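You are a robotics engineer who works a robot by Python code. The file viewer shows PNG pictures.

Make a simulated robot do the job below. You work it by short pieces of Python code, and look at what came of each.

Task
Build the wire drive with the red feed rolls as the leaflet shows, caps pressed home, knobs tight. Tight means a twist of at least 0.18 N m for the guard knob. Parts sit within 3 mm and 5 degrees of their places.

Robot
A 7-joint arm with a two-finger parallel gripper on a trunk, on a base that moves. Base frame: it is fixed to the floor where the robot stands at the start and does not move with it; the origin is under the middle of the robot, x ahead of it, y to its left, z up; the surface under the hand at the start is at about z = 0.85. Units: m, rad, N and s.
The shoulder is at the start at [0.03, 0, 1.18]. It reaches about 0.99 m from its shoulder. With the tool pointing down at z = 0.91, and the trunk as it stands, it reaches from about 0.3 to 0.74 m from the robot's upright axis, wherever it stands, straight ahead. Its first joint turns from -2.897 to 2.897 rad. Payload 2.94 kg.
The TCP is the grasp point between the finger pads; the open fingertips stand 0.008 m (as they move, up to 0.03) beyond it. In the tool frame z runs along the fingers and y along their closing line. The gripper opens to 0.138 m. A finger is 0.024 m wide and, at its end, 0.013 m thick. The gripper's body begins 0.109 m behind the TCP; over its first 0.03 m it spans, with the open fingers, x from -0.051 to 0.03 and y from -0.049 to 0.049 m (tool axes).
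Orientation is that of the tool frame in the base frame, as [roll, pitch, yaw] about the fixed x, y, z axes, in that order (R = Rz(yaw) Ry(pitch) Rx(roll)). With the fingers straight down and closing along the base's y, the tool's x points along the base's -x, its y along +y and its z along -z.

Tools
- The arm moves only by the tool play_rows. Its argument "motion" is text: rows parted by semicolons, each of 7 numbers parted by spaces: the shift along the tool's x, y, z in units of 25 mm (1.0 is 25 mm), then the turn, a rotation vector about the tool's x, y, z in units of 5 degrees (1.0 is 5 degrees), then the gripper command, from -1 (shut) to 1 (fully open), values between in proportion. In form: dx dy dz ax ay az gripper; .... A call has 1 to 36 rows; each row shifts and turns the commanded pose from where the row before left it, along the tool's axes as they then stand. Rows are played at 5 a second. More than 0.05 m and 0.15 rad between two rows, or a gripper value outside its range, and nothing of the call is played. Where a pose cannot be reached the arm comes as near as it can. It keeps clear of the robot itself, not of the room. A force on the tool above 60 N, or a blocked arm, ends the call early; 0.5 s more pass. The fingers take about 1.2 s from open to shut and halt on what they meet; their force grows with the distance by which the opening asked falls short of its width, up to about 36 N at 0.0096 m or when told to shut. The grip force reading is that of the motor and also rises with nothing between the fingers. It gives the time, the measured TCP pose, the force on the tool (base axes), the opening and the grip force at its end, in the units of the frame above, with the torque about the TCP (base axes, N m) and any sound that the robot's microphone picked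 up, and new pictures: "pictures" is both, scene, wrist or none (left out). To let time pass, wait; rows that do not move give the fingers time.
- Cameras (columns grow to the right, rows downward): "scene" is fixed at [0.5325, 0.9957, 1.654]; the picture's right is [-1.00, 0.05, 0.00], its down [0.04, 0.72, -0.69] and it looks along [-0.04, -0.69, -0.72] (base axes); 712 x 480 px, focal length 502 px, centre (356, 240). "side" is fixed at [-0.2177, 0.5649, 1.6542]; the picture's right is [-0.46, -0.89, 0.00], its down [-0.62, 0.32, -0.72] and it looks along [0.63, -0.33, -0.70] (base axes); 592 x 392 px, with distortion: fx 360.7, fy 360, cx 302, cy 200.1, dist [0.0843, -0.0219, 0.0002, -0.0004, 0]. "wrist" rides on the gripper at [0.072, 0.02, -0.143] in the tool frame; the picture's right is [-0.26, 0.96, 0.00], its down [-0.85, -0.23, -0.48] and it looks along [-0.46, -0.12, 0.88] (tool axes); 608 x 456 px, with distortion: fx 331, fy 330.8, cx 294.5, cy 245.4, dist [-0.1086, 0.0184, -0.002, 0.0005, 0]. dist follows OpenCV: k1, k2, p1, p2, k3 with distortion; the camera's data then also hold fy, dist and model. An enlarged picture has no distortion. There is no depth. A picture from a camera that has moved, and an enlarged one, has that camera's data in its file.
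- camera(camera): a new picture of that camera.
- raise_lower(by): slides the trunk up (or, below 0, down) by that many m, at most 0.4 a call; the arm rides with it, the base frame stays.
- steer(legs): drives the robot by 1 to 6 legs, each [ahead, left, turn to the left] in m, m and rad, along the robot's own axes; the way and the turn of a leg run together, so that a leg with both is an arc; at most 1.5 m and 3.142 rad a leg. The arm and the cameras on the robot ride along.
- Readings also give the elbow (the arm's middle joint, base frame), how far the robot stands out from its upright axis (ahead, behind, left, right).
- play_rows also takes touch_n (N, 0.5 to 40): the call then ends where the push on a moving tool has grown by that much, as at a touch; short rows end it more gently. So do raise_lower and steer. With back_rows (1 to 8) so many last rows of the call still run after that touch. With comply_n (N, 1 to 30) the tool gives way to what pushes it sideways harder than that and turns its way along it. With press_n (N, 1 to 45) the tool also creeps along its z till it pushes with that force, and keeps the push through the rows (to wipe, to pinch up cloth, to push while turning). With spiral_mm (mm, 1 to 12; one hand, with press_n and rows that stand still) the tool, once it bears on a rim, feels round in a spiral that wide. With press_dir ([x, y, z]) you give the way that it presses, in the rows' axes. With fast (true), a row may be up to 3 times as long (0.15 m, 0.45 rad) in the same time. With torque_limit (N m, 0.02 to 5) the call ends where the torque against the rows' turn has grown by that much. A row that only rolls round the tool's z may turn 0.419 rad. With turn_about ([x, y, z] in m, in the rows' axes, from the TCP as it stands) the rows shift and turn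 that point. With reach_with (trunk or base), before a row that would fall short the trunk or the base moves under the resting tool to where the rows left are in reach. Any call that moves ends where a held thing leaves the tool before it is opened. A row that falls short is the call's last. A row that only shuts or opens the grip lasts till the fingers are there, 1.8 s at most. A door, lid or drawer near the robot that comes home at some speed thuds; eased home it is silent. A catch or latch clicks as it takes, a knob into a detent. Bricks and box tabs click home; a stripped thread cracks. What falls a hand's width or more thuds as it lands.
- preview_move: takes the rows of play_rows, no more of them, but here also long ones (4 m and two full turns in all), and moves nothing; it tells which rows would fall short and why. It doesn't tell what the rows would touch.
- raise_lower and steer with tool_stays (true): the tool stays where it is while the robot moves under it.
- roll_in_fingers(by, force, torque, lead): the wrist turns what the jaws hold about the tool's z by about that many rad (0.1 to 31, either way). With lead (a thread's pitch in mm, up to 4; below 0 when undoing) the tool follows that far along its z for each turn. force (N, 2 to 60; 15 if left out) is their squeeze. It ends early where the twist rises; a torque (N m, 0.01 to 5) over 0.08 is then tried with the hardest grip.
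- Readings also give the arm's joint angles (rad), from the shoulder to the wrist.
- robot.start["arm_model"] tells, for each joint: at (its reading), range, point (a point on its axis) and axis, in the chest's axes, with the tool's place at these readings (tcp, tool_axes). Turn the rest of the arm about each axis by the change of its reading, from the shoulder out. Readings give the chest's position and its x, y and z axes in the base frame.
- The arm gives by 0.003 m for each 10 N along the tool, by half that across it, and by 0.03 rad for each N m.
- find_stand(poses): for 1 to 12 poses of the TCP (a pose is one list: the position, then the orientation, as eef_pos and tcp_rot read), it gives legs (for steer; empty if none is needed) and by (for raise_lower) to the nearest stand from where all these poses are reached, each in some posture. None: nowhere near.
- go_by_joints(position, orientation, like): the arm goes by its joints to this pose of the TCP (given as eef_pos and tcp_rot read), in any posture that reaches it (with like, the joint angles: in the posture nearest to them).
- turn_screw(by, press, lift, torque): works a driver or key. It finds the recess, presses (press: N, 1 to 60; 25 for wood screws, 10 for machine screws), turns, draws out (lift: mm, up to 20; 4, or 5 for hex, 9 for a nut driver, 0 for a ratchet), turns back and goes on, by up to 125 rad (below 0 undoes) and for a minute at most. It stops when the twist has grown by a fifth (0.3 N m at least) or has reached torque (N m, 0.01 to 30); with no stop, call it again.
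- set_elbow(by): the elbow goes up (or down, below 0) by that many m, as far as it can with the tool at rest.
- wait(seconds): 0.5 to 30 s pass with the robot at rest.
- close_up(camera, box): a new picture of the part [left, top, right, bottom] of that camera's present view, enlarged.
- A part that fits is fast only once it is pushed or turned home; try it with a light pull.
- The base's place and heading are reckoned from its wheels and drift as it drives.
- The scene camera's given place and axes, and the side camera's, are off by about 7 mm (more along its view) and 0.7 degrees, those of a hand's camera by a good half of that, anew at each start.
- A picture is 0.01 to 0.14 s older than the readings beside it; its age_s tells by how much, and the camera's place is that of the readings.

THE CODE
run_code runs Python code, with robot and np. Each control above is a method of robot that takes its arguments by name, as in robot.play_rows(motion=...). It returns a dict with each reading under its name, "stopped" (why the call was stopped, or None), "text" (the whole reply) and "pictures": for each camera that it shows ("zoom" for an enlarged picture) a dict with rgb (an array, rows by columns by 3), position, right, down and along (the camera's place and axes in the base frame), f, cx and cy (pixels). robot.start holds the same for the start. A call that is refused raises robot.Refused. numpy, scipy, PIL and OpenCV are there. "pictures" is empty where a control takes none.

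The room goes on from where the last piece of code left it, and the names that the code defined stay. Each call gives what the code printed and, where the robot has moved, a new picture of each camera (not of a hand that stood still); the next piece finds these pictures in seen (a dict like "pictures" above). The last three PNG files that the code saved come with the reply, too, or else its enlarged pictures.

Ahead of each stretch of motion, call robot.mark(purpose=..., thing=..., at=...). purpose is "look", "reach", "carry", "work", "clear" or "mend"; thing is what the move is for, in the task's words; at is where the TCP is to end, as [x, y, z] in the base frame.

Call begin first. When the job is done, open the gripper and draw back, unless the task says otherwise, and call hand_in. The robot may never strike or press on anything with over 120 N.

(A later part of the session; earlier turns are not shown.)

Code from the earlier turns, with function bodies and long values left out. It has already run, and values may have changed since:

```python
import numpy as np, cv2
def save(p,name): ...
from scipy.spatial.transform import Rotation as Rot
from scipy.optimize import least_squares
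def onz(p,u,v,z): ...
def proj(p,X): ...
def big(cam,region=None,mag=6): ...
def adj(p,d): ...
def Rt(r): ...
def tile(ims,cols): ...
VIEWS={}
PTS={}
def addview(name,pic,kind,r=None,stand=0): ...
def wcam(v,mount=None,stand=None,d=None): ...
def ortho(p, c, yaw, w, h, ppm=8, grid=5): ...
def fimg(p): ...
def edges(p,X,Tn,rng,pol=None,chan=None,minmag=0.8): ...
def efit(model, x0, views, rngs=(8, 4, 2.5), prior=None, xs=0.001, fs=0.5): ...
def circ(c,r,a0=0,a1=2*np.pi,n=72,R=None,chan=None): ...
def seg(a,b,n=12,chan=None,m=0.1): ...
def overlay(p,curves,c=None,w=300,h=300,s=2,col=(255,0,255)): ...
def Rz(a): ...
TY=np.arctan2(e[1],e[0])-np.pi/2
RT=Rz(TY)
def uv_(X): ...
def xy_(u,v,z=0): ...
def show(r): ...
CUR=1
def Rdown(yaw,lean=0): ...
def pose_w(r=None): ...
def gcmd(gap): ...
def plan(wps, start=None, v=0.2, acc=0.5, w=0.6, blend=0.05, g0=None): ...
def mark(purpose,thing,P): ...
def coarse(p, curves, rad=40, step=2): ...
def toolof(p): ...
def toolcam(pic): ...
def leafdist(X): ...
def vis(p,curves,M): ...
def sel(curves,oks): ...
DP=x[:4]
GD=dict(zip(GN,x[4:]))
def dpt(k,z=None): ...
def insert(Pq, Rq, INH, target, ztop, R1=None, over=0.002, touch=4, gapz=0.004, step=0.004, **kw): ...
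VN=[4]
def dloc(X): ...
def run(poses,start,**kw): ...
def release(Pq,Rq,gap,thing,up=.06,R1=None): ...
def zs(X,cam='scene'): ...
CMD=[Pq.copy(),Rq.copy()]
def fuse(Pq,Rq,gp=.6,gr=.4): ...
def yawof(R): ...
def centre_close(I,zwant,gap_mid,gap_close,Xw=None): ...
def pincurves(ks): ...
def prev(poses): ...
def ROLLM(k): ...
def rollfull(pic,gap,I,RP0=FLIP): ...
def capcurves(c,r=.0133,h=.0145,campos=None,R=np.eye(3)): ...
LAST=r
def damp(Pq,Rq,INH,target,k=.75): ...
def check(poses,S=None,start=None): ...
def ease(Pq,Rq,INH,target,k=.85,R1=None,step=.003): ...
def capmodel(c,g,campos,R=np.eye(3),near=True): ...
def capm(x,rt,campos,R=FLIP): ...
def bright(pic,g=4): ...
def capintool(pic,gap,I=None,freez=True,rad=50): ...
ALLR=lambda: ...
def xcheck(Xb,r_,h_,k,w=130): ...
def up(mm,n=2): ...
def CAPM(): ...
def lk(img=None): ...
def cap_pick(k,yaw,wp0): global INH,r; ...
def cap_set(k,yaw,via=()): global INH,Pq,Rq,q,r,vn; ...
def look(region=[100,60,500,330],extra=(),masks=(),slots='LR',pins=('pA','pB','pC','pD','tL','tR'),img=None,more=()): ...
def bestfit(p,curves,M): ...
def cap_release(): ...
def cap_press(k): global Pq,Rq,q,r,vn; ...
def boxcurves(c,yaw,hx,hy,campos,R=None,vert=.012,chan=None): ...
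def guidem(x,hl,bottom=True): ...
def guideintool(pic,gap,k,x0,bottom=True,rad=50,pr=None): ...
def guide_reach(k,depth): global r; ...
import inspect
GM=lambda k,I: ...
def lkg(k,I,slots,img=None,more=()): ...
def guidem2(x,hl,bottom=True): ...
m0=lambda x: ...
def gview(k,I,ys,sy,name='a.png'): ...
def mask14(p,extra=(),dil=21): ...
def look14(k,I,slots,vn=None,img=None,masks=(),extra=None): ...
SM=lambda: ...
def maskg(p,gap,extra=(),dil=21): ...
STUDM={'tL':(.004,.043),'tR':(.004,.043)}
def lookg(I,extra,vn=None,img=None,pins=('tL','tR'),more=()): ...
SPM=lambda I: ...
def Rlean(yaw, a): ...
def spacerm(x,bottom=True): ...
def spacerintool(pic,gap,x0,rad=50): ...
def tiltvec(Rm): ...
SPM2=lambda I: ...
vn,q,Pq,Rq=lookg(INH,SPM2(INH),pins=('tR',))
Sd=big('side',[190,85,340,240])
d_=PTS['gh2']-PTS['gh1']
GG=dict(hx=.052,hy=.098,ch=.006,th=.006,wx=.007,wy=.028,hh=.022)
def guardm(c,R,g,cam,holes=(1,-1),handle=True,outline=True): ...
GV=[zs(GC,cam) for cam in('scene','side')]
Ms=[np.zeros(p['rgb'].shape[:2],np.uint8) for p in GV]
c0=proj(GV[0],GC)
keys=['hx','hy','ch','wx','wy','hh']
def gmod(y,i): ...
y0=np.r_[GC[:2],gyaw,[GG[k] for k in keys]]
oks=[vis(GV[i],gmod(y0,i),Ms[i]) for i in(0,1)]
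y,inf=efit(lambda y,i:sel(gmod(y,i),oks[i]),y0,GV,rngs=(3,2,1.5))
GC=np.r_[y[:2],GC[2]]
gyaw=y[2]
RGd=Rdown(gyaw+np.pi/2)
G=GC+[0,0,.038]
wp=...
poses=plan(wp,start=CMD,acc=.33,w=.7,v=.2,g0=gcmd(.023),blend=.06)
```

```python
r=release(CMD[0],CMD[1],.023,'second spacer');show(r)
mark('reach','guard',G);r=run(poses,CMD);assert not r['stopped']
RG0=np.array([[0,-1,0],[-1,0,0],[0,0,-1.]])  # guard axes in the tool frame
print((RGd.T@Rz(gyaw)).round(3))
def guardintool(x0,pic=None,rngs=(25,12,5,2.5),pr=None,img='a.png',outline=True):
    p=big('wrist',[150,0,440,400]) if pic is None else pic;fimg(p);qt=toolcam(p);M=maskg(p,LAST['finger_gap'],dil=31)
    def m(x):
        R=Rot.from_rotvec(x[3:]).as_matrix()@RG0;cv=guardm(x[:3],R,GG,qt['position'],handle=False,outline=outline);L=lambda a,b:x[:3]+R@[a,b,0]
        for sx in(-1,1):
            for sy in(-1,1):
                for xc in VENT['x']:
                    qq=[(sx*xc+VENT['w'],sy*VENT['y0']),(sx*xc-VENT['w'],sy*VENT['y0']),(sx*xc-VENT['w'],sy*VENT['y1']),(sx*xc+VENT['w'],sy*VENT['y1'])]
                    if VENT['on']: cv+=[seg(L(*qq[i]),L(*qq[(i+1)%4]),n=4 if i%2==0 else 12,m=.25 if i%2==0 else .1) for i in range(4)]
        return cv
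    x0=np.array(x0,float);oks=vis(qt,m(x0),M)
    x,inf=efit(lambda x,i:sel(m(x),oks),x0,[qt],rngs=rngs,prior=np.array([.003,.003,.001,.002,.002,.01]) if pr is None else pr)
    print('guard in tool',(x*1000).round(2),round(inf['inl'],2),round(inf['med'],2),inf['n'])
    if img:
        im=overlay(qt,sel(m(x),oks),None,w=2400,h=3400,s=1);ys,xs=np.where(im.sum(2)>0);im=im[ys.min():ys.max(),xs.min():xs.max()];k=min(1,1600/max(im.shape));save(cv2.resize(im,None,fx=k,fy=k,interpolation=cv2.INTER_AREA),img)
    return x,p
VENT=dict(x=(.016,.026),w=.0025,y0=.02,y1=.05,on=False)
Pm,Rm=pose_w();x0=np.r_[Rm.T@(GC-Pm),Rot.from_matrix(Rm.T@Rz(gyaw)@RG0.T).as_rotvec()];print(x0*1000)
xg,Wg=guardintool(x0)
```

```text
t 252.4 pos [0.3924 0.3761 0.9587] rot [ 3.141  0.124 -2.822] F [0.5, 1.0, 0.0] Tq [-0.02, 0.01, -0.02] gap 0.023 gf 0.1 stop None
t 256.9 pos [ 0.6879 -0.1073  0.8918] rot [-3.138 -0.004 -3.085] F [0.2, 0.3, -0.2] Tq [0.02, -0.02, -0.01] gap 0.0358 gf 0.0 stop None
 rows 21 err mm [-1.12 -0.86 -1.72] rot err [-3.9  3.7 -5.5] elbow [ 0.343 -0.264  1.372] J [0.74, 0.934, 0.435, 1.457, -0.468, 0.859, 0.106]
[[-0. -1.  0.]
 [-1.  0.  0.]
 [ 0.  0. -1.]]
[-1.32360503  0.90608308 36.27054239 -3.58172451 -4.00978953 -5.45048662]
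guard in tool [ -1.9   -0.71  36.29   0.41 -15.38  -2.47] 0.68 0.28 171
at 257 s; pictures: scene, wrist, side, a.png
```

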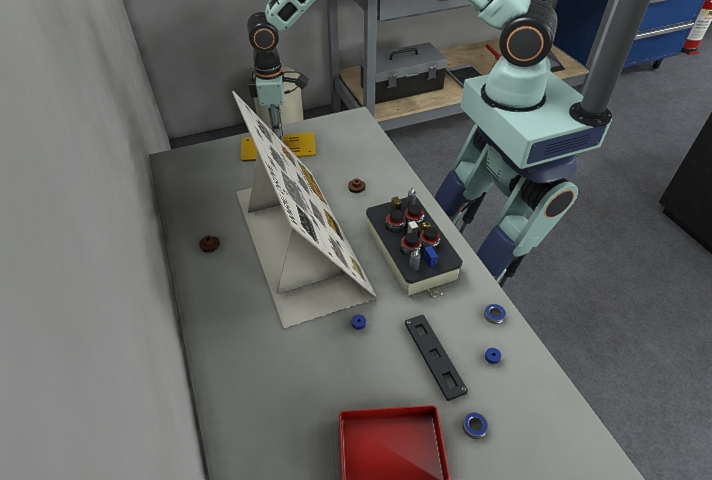

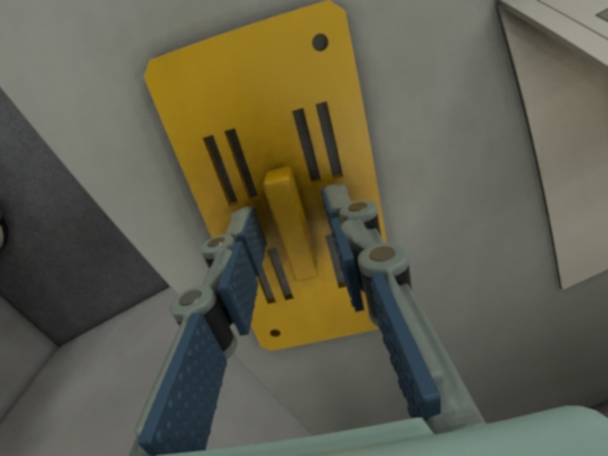

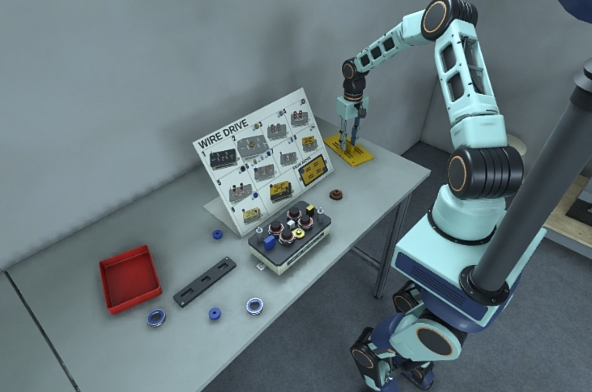

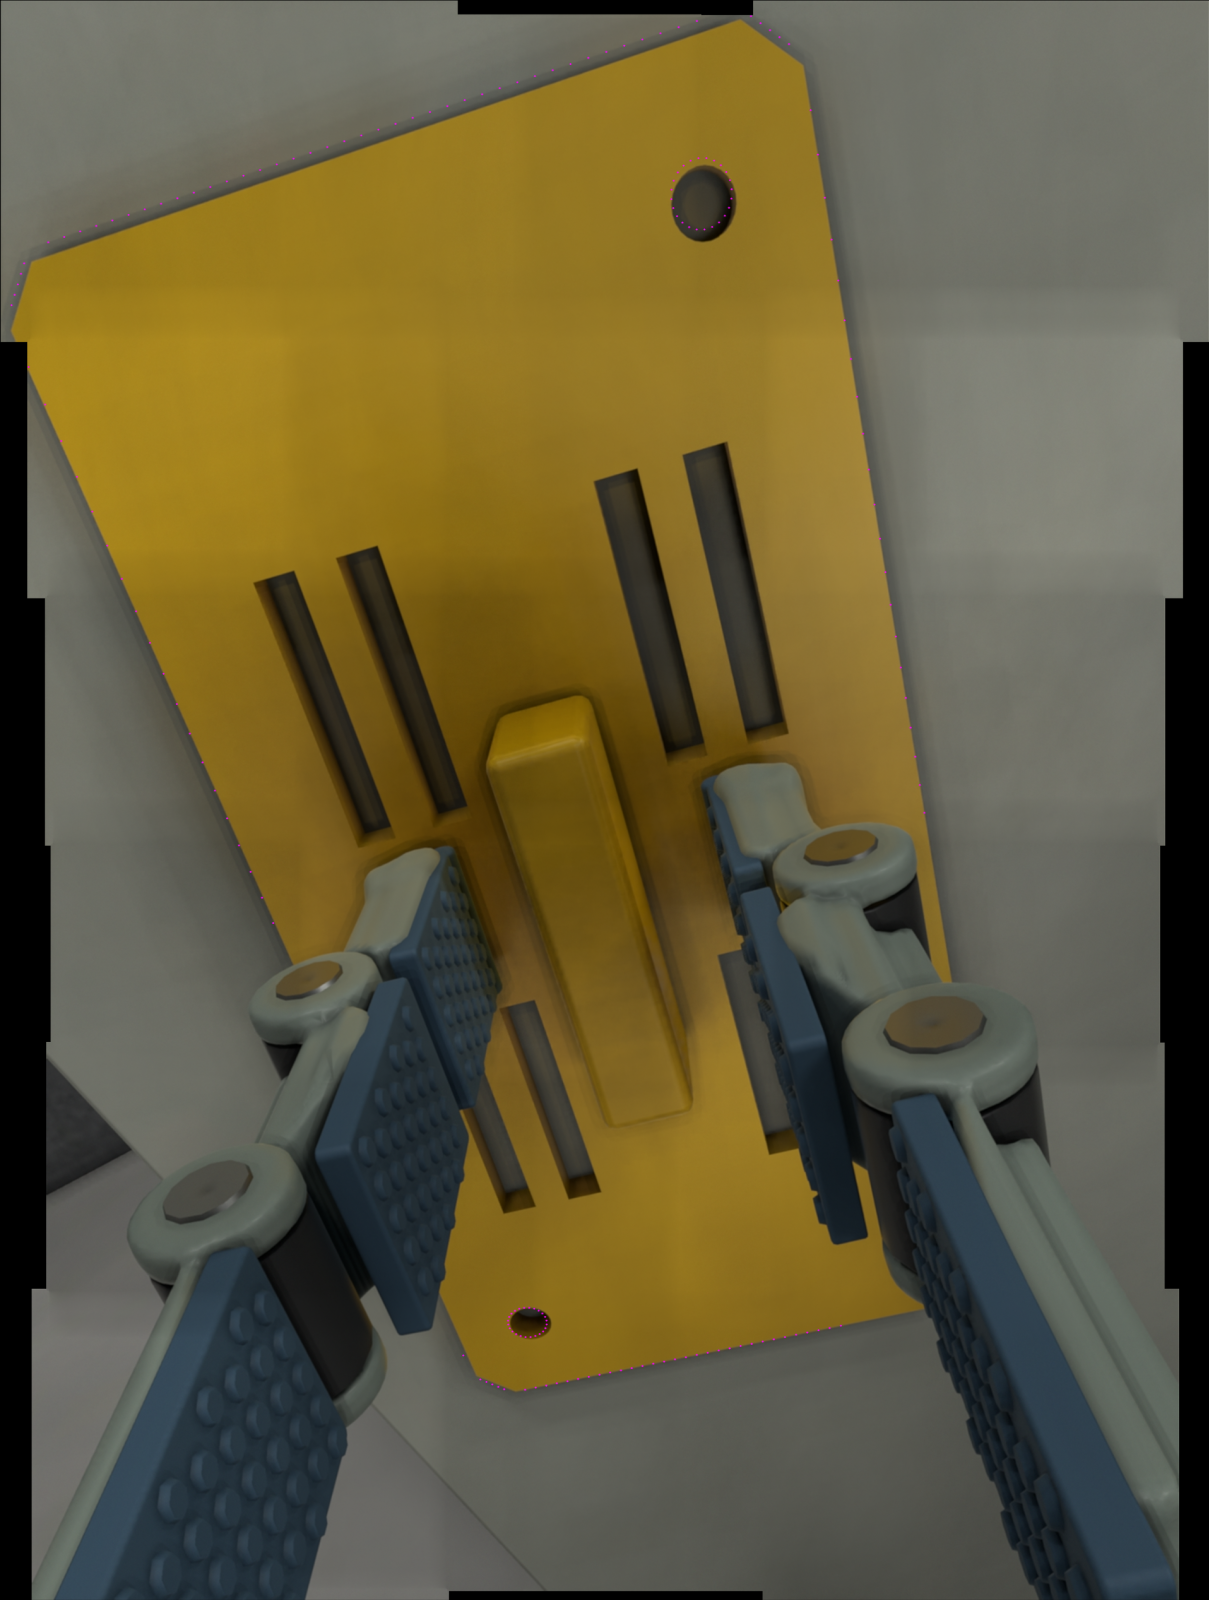

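```python
def yellow(p):
    q={k:v for k,v in p.items() if k!='_f'};a=p['rgb'].astype(float);Y=np.clip(a[...,0]-a[...,2]+12,0,255)*(a.sum(2)>0);q['rgb']=np.repeat(np.maximum(Y,3*(a.sum(2)>0))[...,None],3,2).astype(np.uint8);fimg(q);return q
qt=toolcam(Wg);qy=toolcam(yellow(Wg));M=maskg(Wg,LAST['finger_gap'],dil=31)
keys=['hx','hy','ch','rh'];GG['rh']=.0038
def gm(x,g,cam): return guardm(x[:3],Rot.from_rotvec(x[3:6]).as_matrix()@RG0,g,cam,handle=False)
x1=np.r_[-.003,-.0003,.0363,x0[3:]];oks=vis(qy,gm(x1,GG,qy['position']),M)
y0=np.r_[x1,[GG[k] for k in keys]]
y,inf=efit(lambda y,i:sel(gm(y,{**GG,**dict(zip(keys,y[6:]))},qy['position']),oks),y0,[qy],rngs=(20,10,5,2.5),prior=np.array([.01,.01,.002,.004,.004,.02,.002,.002,.002,.002]))
print((y*1000).round(2),inf['inl'],inf['med'],inf['n']);GG.update(dict(zip(keys,y[6:])));xg=y[:6].copy()
Rg=Rot.from_rotvec(xg[3:]).as_matrix()@RG0
def onplane(q,uv,c,R):
    X=onz(q,*uv,c[2]);e=X-q['position'];X=q['position']+e*((c-q['position'])@R[:,2])/(e@R[:,2]);return R.T@(X-c)
im=overlay(qt,sel(gm(xg,GG,qt['position']),oks),None,w=2400,h=3400,s=1);ys,xs=np.where(im.sum(2)>0);im=im[ys.min():ys.max(),xs.min():xs.max()];k=min(1,1600/max(im.shape));save(cv2.resize(im,None,fx=k,fy=k,interpolation=cv2.INTER_AREA),'a.png')
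print(Wg['rgb'].shape,im.shape,k)
for uv in[(594,482),(638,469),(683,455),(727,442),(668,764),(707,754),(749,743),(788,733),(254,583),(294,571),(337,558),(378,546)]: print((onplane(qt,np.array(uv)/k,xg[:3],Rg)*1000).round(1)[:2],end=' ')
```

```text
[-3.03 -0.61 36.29 -1.81 -5.86 -3.99 49.79 97.62  5.99  3.81] 1.0 0.08316615146747443 184
(2534, 1914, 3) (2535, 1915, 3) 0.631163708086785
[-15.1 -55.6] [-21.  -55.6] [-27.1 -55.6] [-32.9 -55.6] [-15.2 -16.1] [-21.  -16.1] [-27.2 -16.1] [-32.9 -16. ] [ 32.7 -55.6] [ 26.9 -55.6] [ 20.7 -55.7] [ 14.8 -55.6]
at 257 s; pictures: a.png
```

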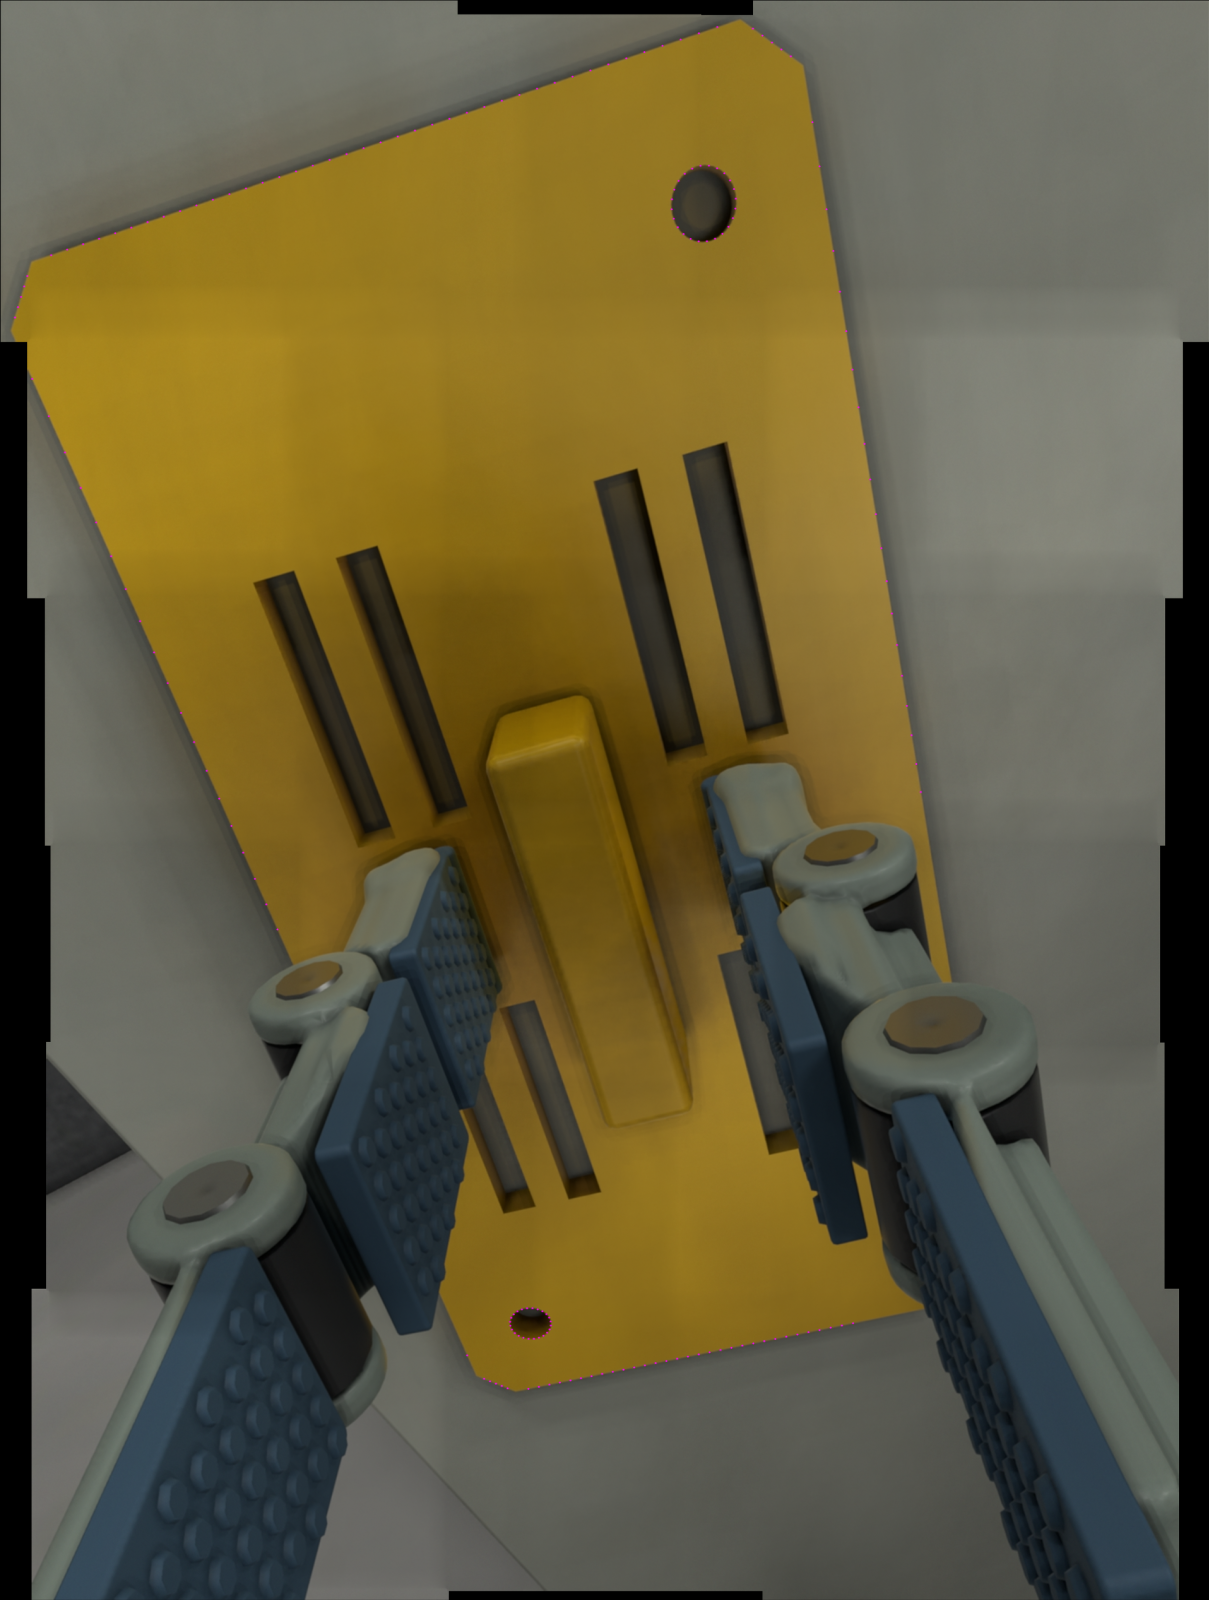

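```python
VENT=dict(x=(.0179,.0299),w=.00295,y0=.01605,y1=.0556,on=False)
Pm,Rm=pose_w();fuse(GC-Rm@xg[:3],Rm,gp=.6,gr=.25)
r=centre_close(np.array([-.0027,-.0005,.0363]),.0345,.021,.002)
def guardintool(x0,pic=None,rngs=(20,10,5,2.5),img='a.png'):
    p=big('wrist',[135,0,440,400]) if pic is None else pic;fimg(p);qt=toolcam(p);qy=toolcam(yellow(p));M=maskg(p,LAST['finger_gap'],dil=41)
    x0=np.array(x0,float);oks=vis(qy,gm(x0,GG,qy['position']),M)
    x,inf=efit(lambda x,i:sel(gm(x,GG,qy['position']),oks),x0,[qy],rngs=rngs,prior=np.array([.01,.01,.004,.02,.02,.02]))
    print('guard in tool',(x*1000).round(2),round(inf['inl'],2),round(inf['med'],2),inf['n'])
    if img:
        im=overlay(qt,sel(gm(x,GG,qt['position']),oks),None,w=2600,h=3600,s=1);ys,xs=np.where(im.sum(2)>0);im=im[ys.min():ys.max(),xs.min():xs.max()];k=min(1,1400/max(im.shape));save(cv2.resize(im,None,fx=k,fy=k,interpolation=cv2.INTER_AREA),img)
    return x,p
xg,Wg=guardintool([-.0003,.0002,.0345,-.001,-.005,0])
Pm,Rm=pose_w();print('guard tilt in world by readings',(Rm@Rot.from_rotvec(xg[3:]).as_matrix()@RG0)[:,2]*1000)
```

```text
actual-cmd [-2.93  0.54 -1.7 ] [-3.9  3.7 -5.5]
t 257.8 pos [ 0.6898 -0.1065  0.89  ] rot [-3.138 -0.004 -3.085] F [0.3, 0.3, -0.1] Tq [-0.04, 0.04, 0.0] gap 0.0141 gf 35.7 stop None
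guard in tool [-0.26  0.34 34.39 -0.84 -5.58 -2.05] 1.0 0.08 164
guard tilt in world by readings [ -1.77024184   2.63088304 999.99497234]
at 258 s; pictures: scene, wrist, side, a.png
```

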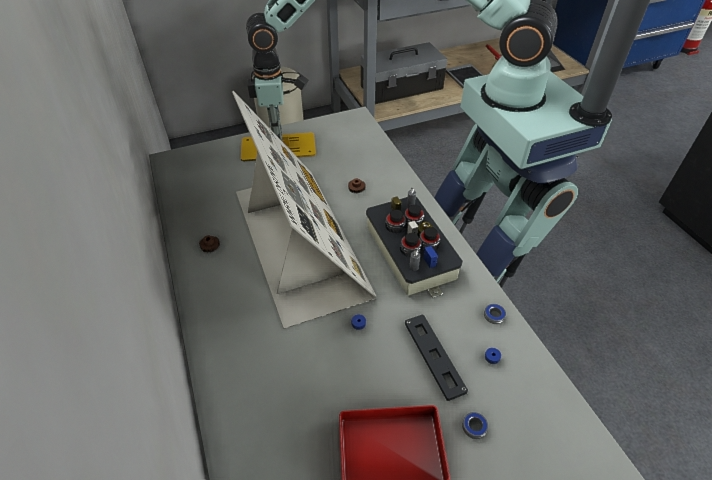

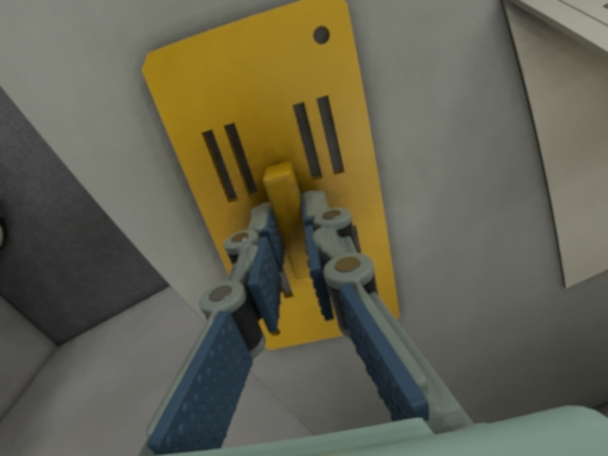

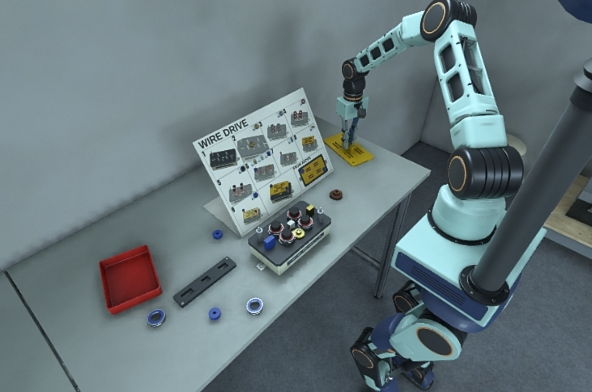

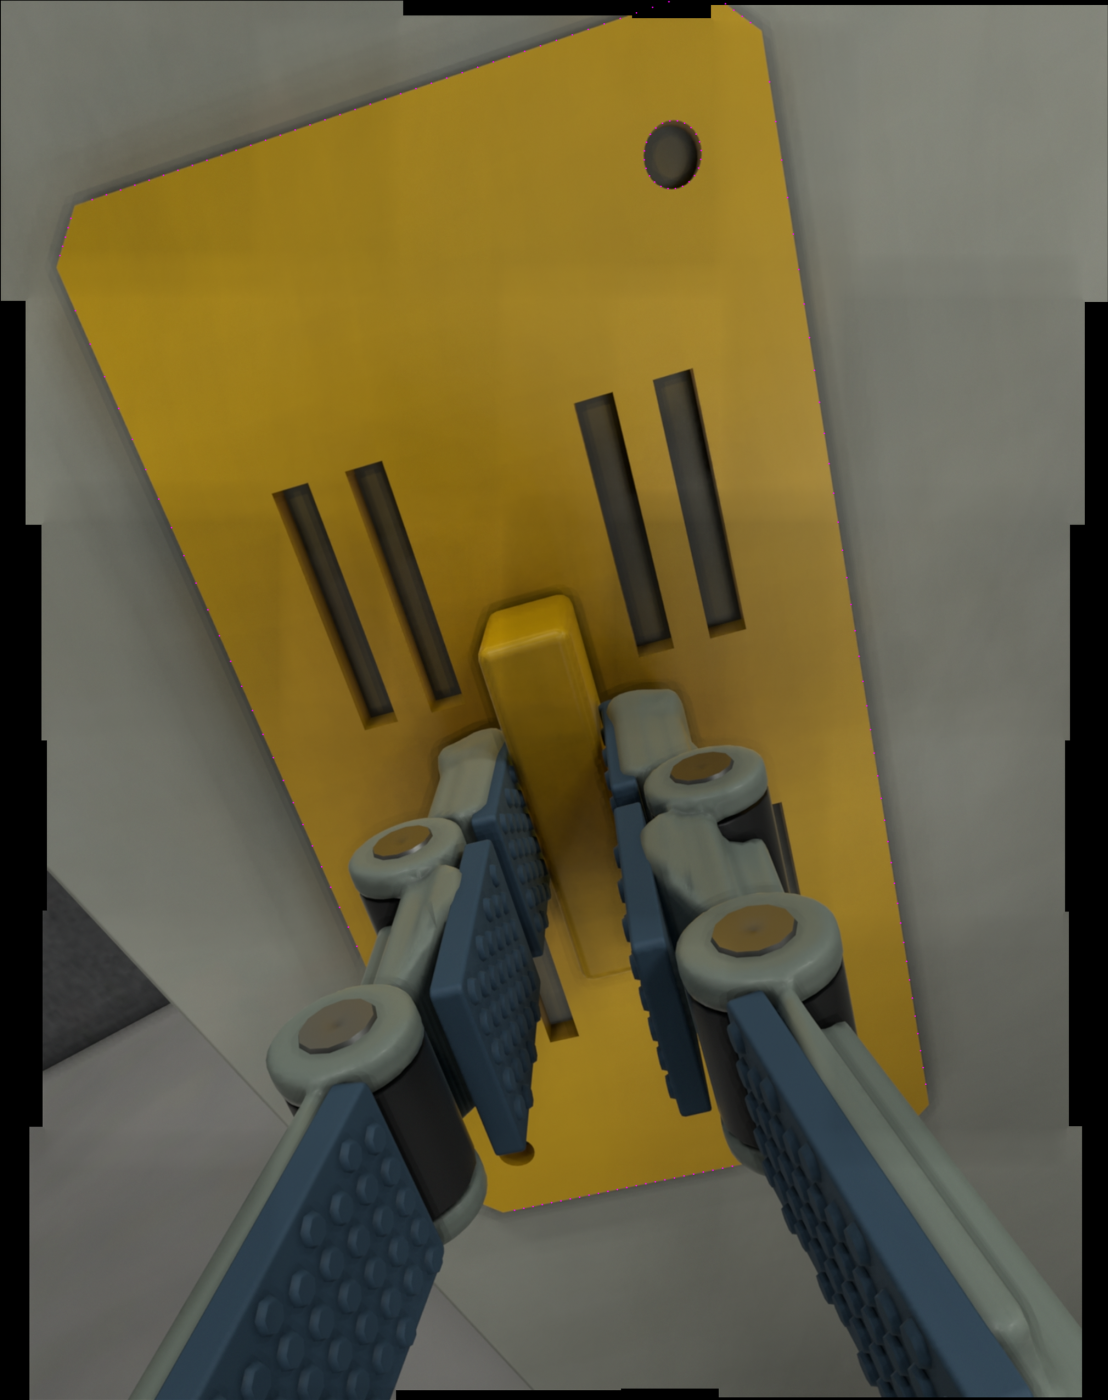

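```python
RGt=Rot.from_rotvec(xg[3:]).as_matrix()@RG0
GPT=np.array([xg[:3]+RGt@[a,b,z] for a in np.linspace(-.05,.05,11) for b in np.linspace(-.098,.098,21) for z in(0,-.0062) if abs(a)>.049 or abs(b)>.097])
INH=xg[:3]+RGt@[0,0,-.0062]
RD=Rz(DP[3])@RGt.T
Hv=dpt((0,0,GD['ht']+.011))-RD@INH;TG=dpt((0,0,.038));print(Hv,yawof(RD)-DP[3])
P,R=CMD;y0_=yawof(R)
wp=[(P+[0,0,.05],R,None),(xy_(.50,-.29,.995),Rdown(y0_+.45),None),(xy_(.465,-.09,1.028),Rdown(y0_+1.45),None),(np.r_[Hv[:2],1.028],RD,None),(Hv,None,None)]
poses=plan(wp,start=CMD,acc=.25,w=.6,v=.18,blend=.08);check(poses);prev(poses)
for P,R,g in poses:
    X=P+GPT@R.T;D=np.array([dloc(a) for a in X]);print(uv_(P).round(3),'leaf %.3f'%leafdist(X).min(),'umin %.3f'%(X@RT)[:,0].min(),'ymax %.0f zmin %.0f'%(D[:,1].max(),D[:,2].min()))
```

```text
[0.38832869 0.28747274 1.00663414] 1.5687448779353275
rows 25 clear: hand-leaflet 0.081 at [ 0.575 -0.312  0.962] forearm-leaflet 0.137 wall 0.274 reach 0.376..0.578 elbow out 0.095
every row is in reach
[ 0.623 -0.326  0.895] leaf 0.072 umin 0.516 ymax -396 zmin -50
[ 0.623 -0.326  0.91 ] leaf 0.074 umin 0.516 ymax -396 zmin -36
[ 0.619 -0.325  0.933] leaf 0.077 umin 0.512 ymax -395 zmin -13
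[ 0.603 -0.321  0.949] leaf 0.081 umin 0.498 ymax -396 zmin 4
[ 0.575 -0.312  0.962] leaf 0.077 umin 0.473 ymax -398 zmin 16
[ 0.544 -0.302  0.976] leaf 0.062 umin 0.445 ymax -393 zmin 30
[ 0.517 -0.283  0.988] leaf 0.040 umin 0.414 ymax -364 zmin 43
[ 0.502 -0.263  0.997] leaf 0.046 umin 0.395 ymax -334 zmin 51
[ 0.495 -0.247  1.001] leaf 0.053 umin 0.386 ymax -309 zmin 55
[ 0.49  -0.23   1.005] leaf 0.052 umin 0.380 ymax -284 zmin 59
[ 0.486 -0.209  1.008] leaf 0.044 umin 0.377 ymax -256 zmin 63
[ 0.482 -0.186  1.012] leaf 0.051 umin 0.375 ymax -227 zmin 66
[ 0.478 -0.162  1.016] leaf 0.060 umin 0.374 ymax -199 zmin 70
[ 0.474 -0.137  1.02 ] leaf 0.070 umin 0.376 ymax -172 zmin 74
[ 0.47  -0.112  1.023] leaf 0.080 umin 0.379 ymax -145 zmin 77
[ 0.468 -0.086  1.025] leaf 0.090 umin 0.384 ymax -120 zmin 79
[ 0.465 -0.052  1.027] leaf 0.098 umin 0.386 ymax -87 zmin 81
[ 0.464 -0.017  1.028] leaf 0.103 umin 0.390 ymax -53 zmin 82
[0.463 0.018 1.028] leaf 0.108 umin 0.394 ymax -19 zmin 82
[0.463 0.053 1.028] leaf 0.112 umin 0.398 ymax 14 zmin 83
[0.462 0.089 1.028] leaf 0.118 umin 0.403 ymax 47 zmin 83
[0.462 0.121 1.028] leaf 0.123 umin 0.407 ymax 77 zmin 83
[0.461 0.142 1.025] leaf 0.124 umin 0.411 ymax 96 zmin 80
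[0.461 0.144 1.011] leaf 0.117 umin 0.411 ymax 98 zmin 66
[0.461 0.144 1.007] leaf 0.115 umin 0.411 ymax 98 zmin 61
at 258 s; pictures: scene, wrist, side
```

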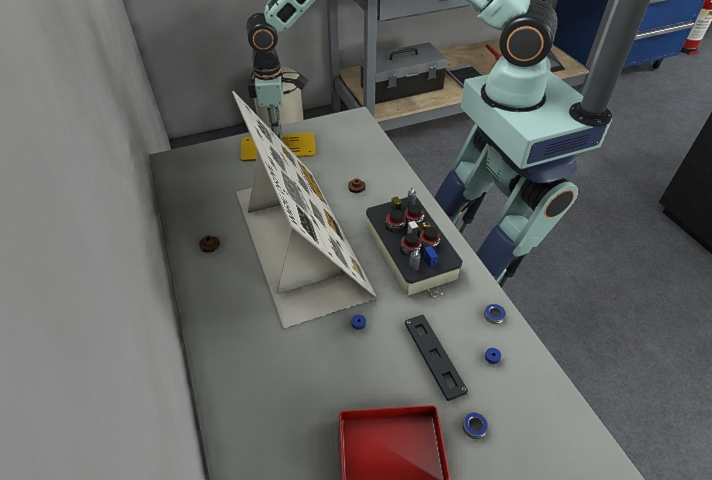

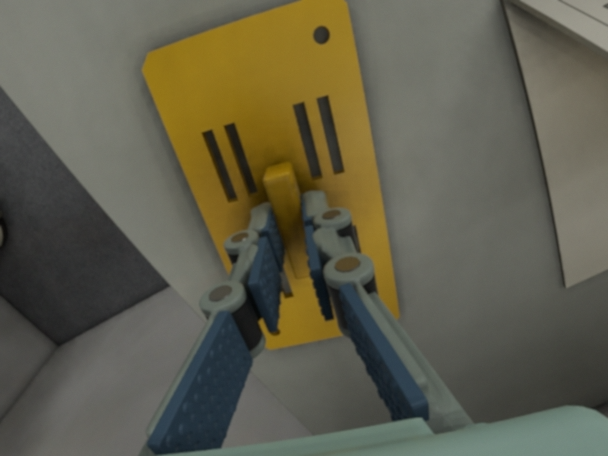

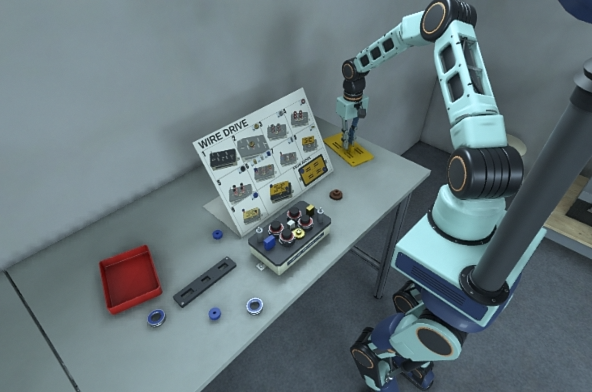

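```python
P,R=CMD
wp=[(P+[0,0,.05],R,None),(xy_(.492,-.30,.995),Rdown(y0_+.45),None),(xy_(.465,-.09,1.026),Rdown(y0_+1.45),None),(np.r_[Hv[:2],1.026],RD,None),(Hv,None,None)]
poses=plan(wp,start=CMD,acc=.25,w=.6,v=.18,blend=.08);check(poses);print(min(leafdist(P+GPT@R.T).min() for P,R,g in poses))
mark('carry','guard',TG-RD@INH);r=run(poses,CMD);assert not r['stopped']
xg,Wg=guardintool(xg)
```

```text
rows 25 clear: hand-leaflet 0.084 at [ 0.587 -0.319  0.955] forearm-leaflet 0.137 wall 0.274 reach 0.376..0.578 elbow out 0.096
0.04950672141565876
t 263.2 pos [0.3878 0.2883 1.0053] rot [-3.14  -0.009 -1.256] F [0.0, -1.0, -1.3] Tq [0.03, -0.02, 0.03] gap 0.0141 gf 36.4 stop None
 rows 25 err mm [-0.19 -0.05 -1.33] rot err [-3.  -1.8 -2.1] elbow [ 0.307 -0.094  1.481] J [0.283, 0.534, 1.007, 2.065, -0.606, 0.874, -0.494]
guard in tool [-0.24  0.38 34.36 -0.79 -5.35 -1.17] 1.0 0.13 164
at 263 s; pictures: scene, wrist, side, a.png
```

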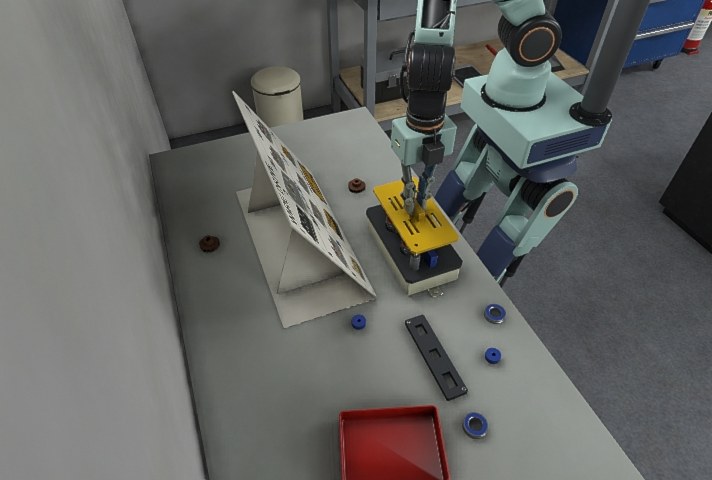

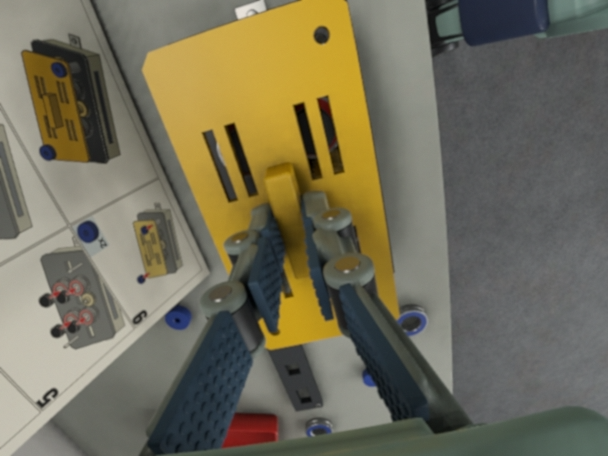

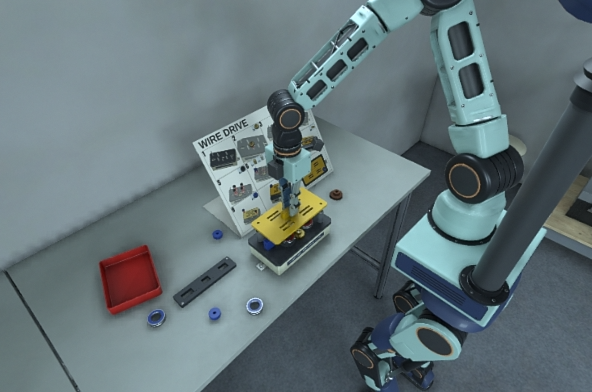

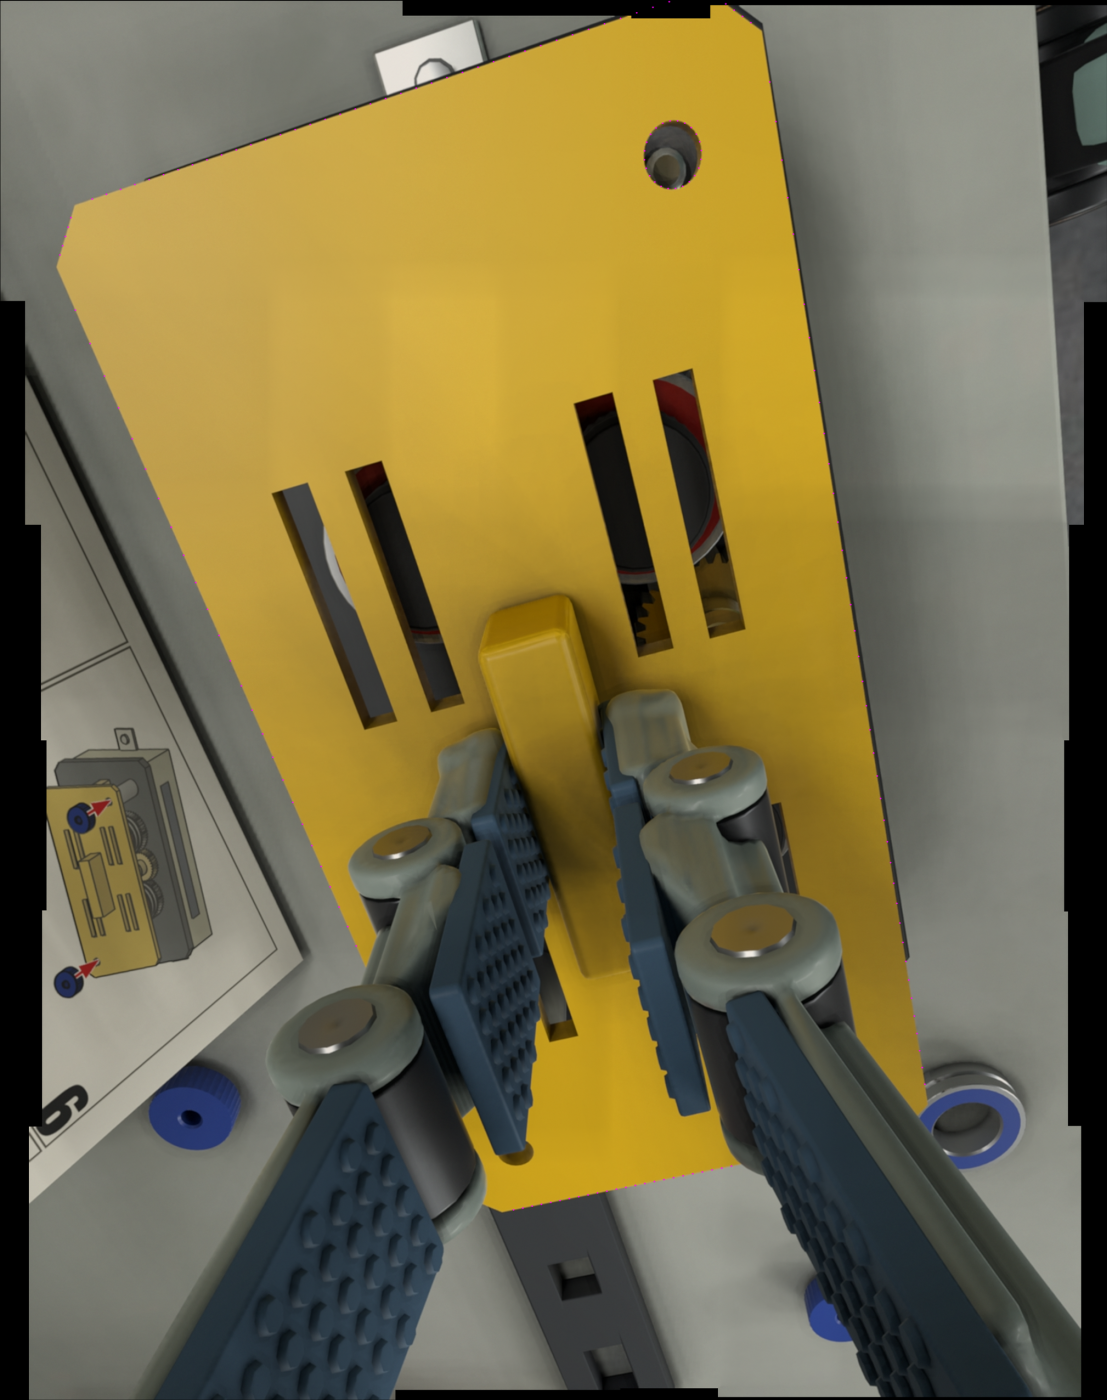

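```python
def guardlook(pic,xg,img='a.png'):
    VN[0]+=1;vn='w%d'%VN[0];addview(vn,pic,'wrist',LAST,CUR);p=wcam(VIEWS[vn]);qt=toolcam(pic)
    RGt=Rot.from_rotvec(xg[3:]).as_matrix()@RG0;Pr,Rr=pose_w()
    # stud top first, in tool coordinates
    St=Rr.T@(dpt('tR')-Pr);qb=toolcam(bright(pic));cv=lambda y:[circ([y[0],y[1],St[2]],GD['rt'],n=24,chan=None),circ([y[0],y[1],St[2]+.001],.003,a0=-1.2,a1=2.0,n=16,chan=None)]
    d=coarse(qb,cv(St),25);S1=onz(qb,*(proj(qb,St)+d),St[2])
    y,inf=efit(lambda y,i:cv(y),S1[:2],[qb],rngs=(4,2.5));S1=np.r_[y,St[2]]
    im1=overlay(qb,cv(y),S1,w=200,h=200,s=3)
    # the plate's long edge (grey against the table), as a line in the picture
    E=np.array([dpt((-GD['hx'],b,0)) for b in np.linspace(-.095,.095,60)]);T_=np.tile(Rz(DP[3])[:,1],(60,1))
    e,n,ok,m=edges(p,E,T_,14,chan=np.array([0,0,1.]));e2,n2,ok2,m2=edges(p,E,T_,14,chan=np.array([0,0,-1.]))
    if np.median(m2)>np.median(m): e,n,ok,m=e2,n2,ok2,m2
    uvS=proj(qt,S1)
    def res(d):
        q=adj(p,d);return np.r_[(proj(q,dpt('tR'))-uvS)*3,(((proj(q,E)-e)*n).sum(1))[ok]*.5,d/np.array([.001]*3+[.0015]*3)]
    s=least_squares(res,np.zeros(6),loss='soft_l1',f_scale=1.,x_scale=1e-3);q=adj(p,s.x);Pq,Rq=toolof(q)
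    print('edge res',np.median(np.abs(s.fun[2:-6])).round(2),ok.sum(),'vis-read',((Pq-Pr)*1000).round(2),(Rot.from_matrix(Rq@Rr.T).as_rotvec()*1000).round(1))
    for k,s_ in(('tR',-1),('tL',1)):
        H=Pq+Rq@(xg[:3]+RGt@[s_*GD['tx'],s_*GD['ty'],-.0062]);print(' hole',k,'off mm',(dloc(H)-dloc(dpt(k))).round(2))
    Rw=Rq@RGt;print(' guard rot vs drive',(Rot.from_matrix(Rz(DP[3]).T@Rw).as_rotvec()*1000).round(1))
    ims=[im1]+[overlay(q,[(E,T_,None)],E[i],w=200,h=200,s=3) for i in(5,50)]
    for cam in('scene','side'):
        ps=zs(dpt('tL'),cam);H=Pq+Rq@(xg[:3]+RGt@[GD['tx'],GD['ty'],0]);ims.append(overlay(bright(ps),[circ(H,.0038,n=16),circ(dpt('tL'),.002,n=10)],dpt('tL'),100,100,6))
    save(tile(ims,3),img);return Pq,Rq,RGt
Pq,Rq,RGt=guardlook(Wg,xg)
```

```text
edge res 0.05 60 vis-read [ 0.9  -0.19 -0.28] [-3.1  3.2 -0.2]
 hole tR off mm [ 0.17 -0.57  9.99]
 hole tL off mm [ 0.68 -0.8   8.85]
 guard rot vs drive [-5.6  3.3 -3.1]
at 263 s; pictures: a.png
```

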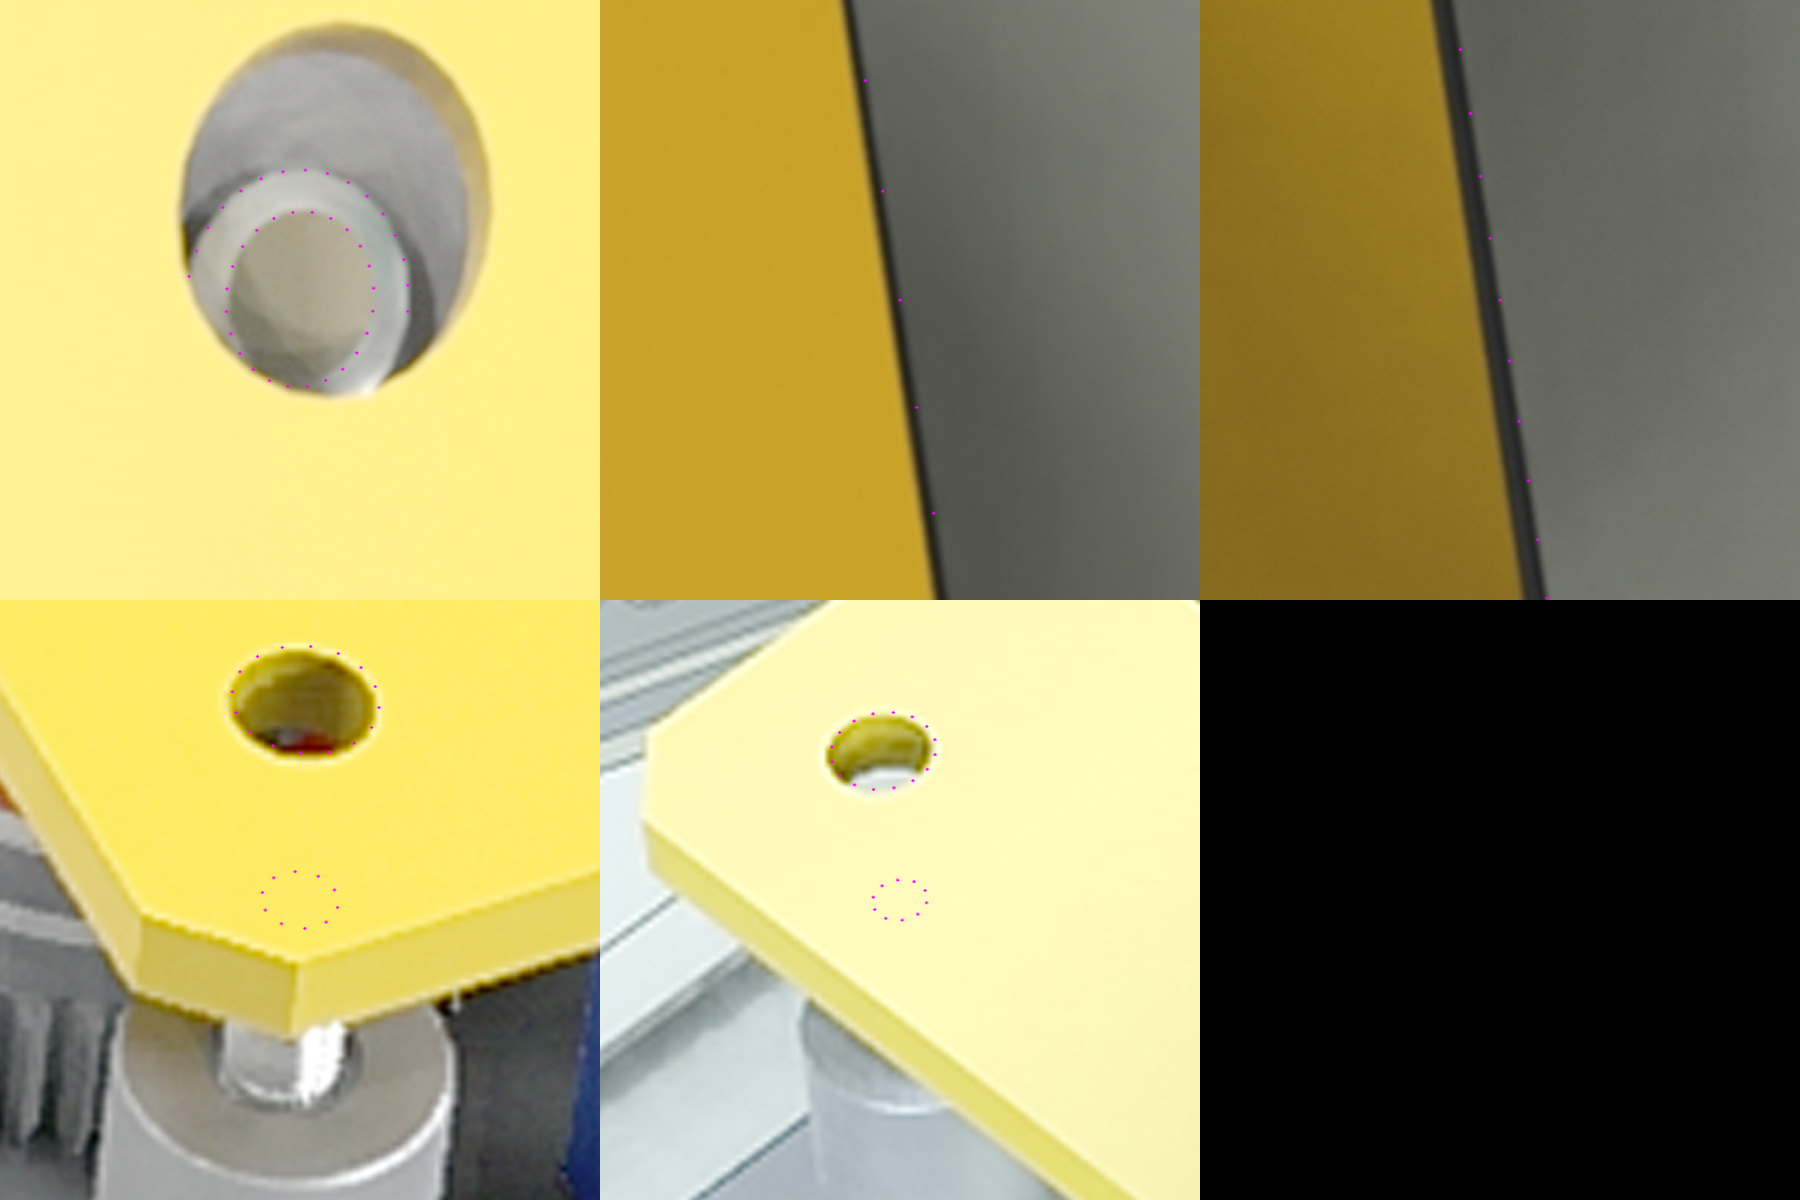

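```python
INH=xg[:3]+RGt@[0,0,-.0062];print(dloc(Pq+Rq@INH))
r=insert(Pq,Rq,INH,damp(Pq,Rq,INH,TG,.85),dpt('tL')[2],gapz=.004,over=.0025,touch=6,step=.004)
xg,Wg=guardintool(xg,img=None)
Pq,Rq,RGt=guardlook(Wg,xg)
```

```text
[ 0.42303836 -0.68405645 59.83653013]
t 265.5 pos [0.3875 0.2892 0.9831] rot [-3.138 -0.008 -1.254] F [-0.3, -0.3, -0.9] Tq [-0.01, 0.01, 0.01] gap 0.0141 gf 35.2 stop stopped in row 7: the force on the tool changed by as much as was asked; the commanded pose now lies on the row's line, as far along as the tool got
went down 22.2 of 21.8 mm to seat
guard in tool [-0.27  0.36 34.36  1.91 -6.73 -0.99] 0.96 0.09 163
edge res 0.03 60 vis-read [0.91 0.26 1.32] [ 0.6  3.3 -1.2]
 hole tR off mm [  0.54   0.99 -11.31]
 hole tL off mm [  0.93   0.82 -11.06]
 guard rot vs drive [ 0.4 -2.6 -2.4]
at 266 s; pictures: scene, wrist, side, a.png
```

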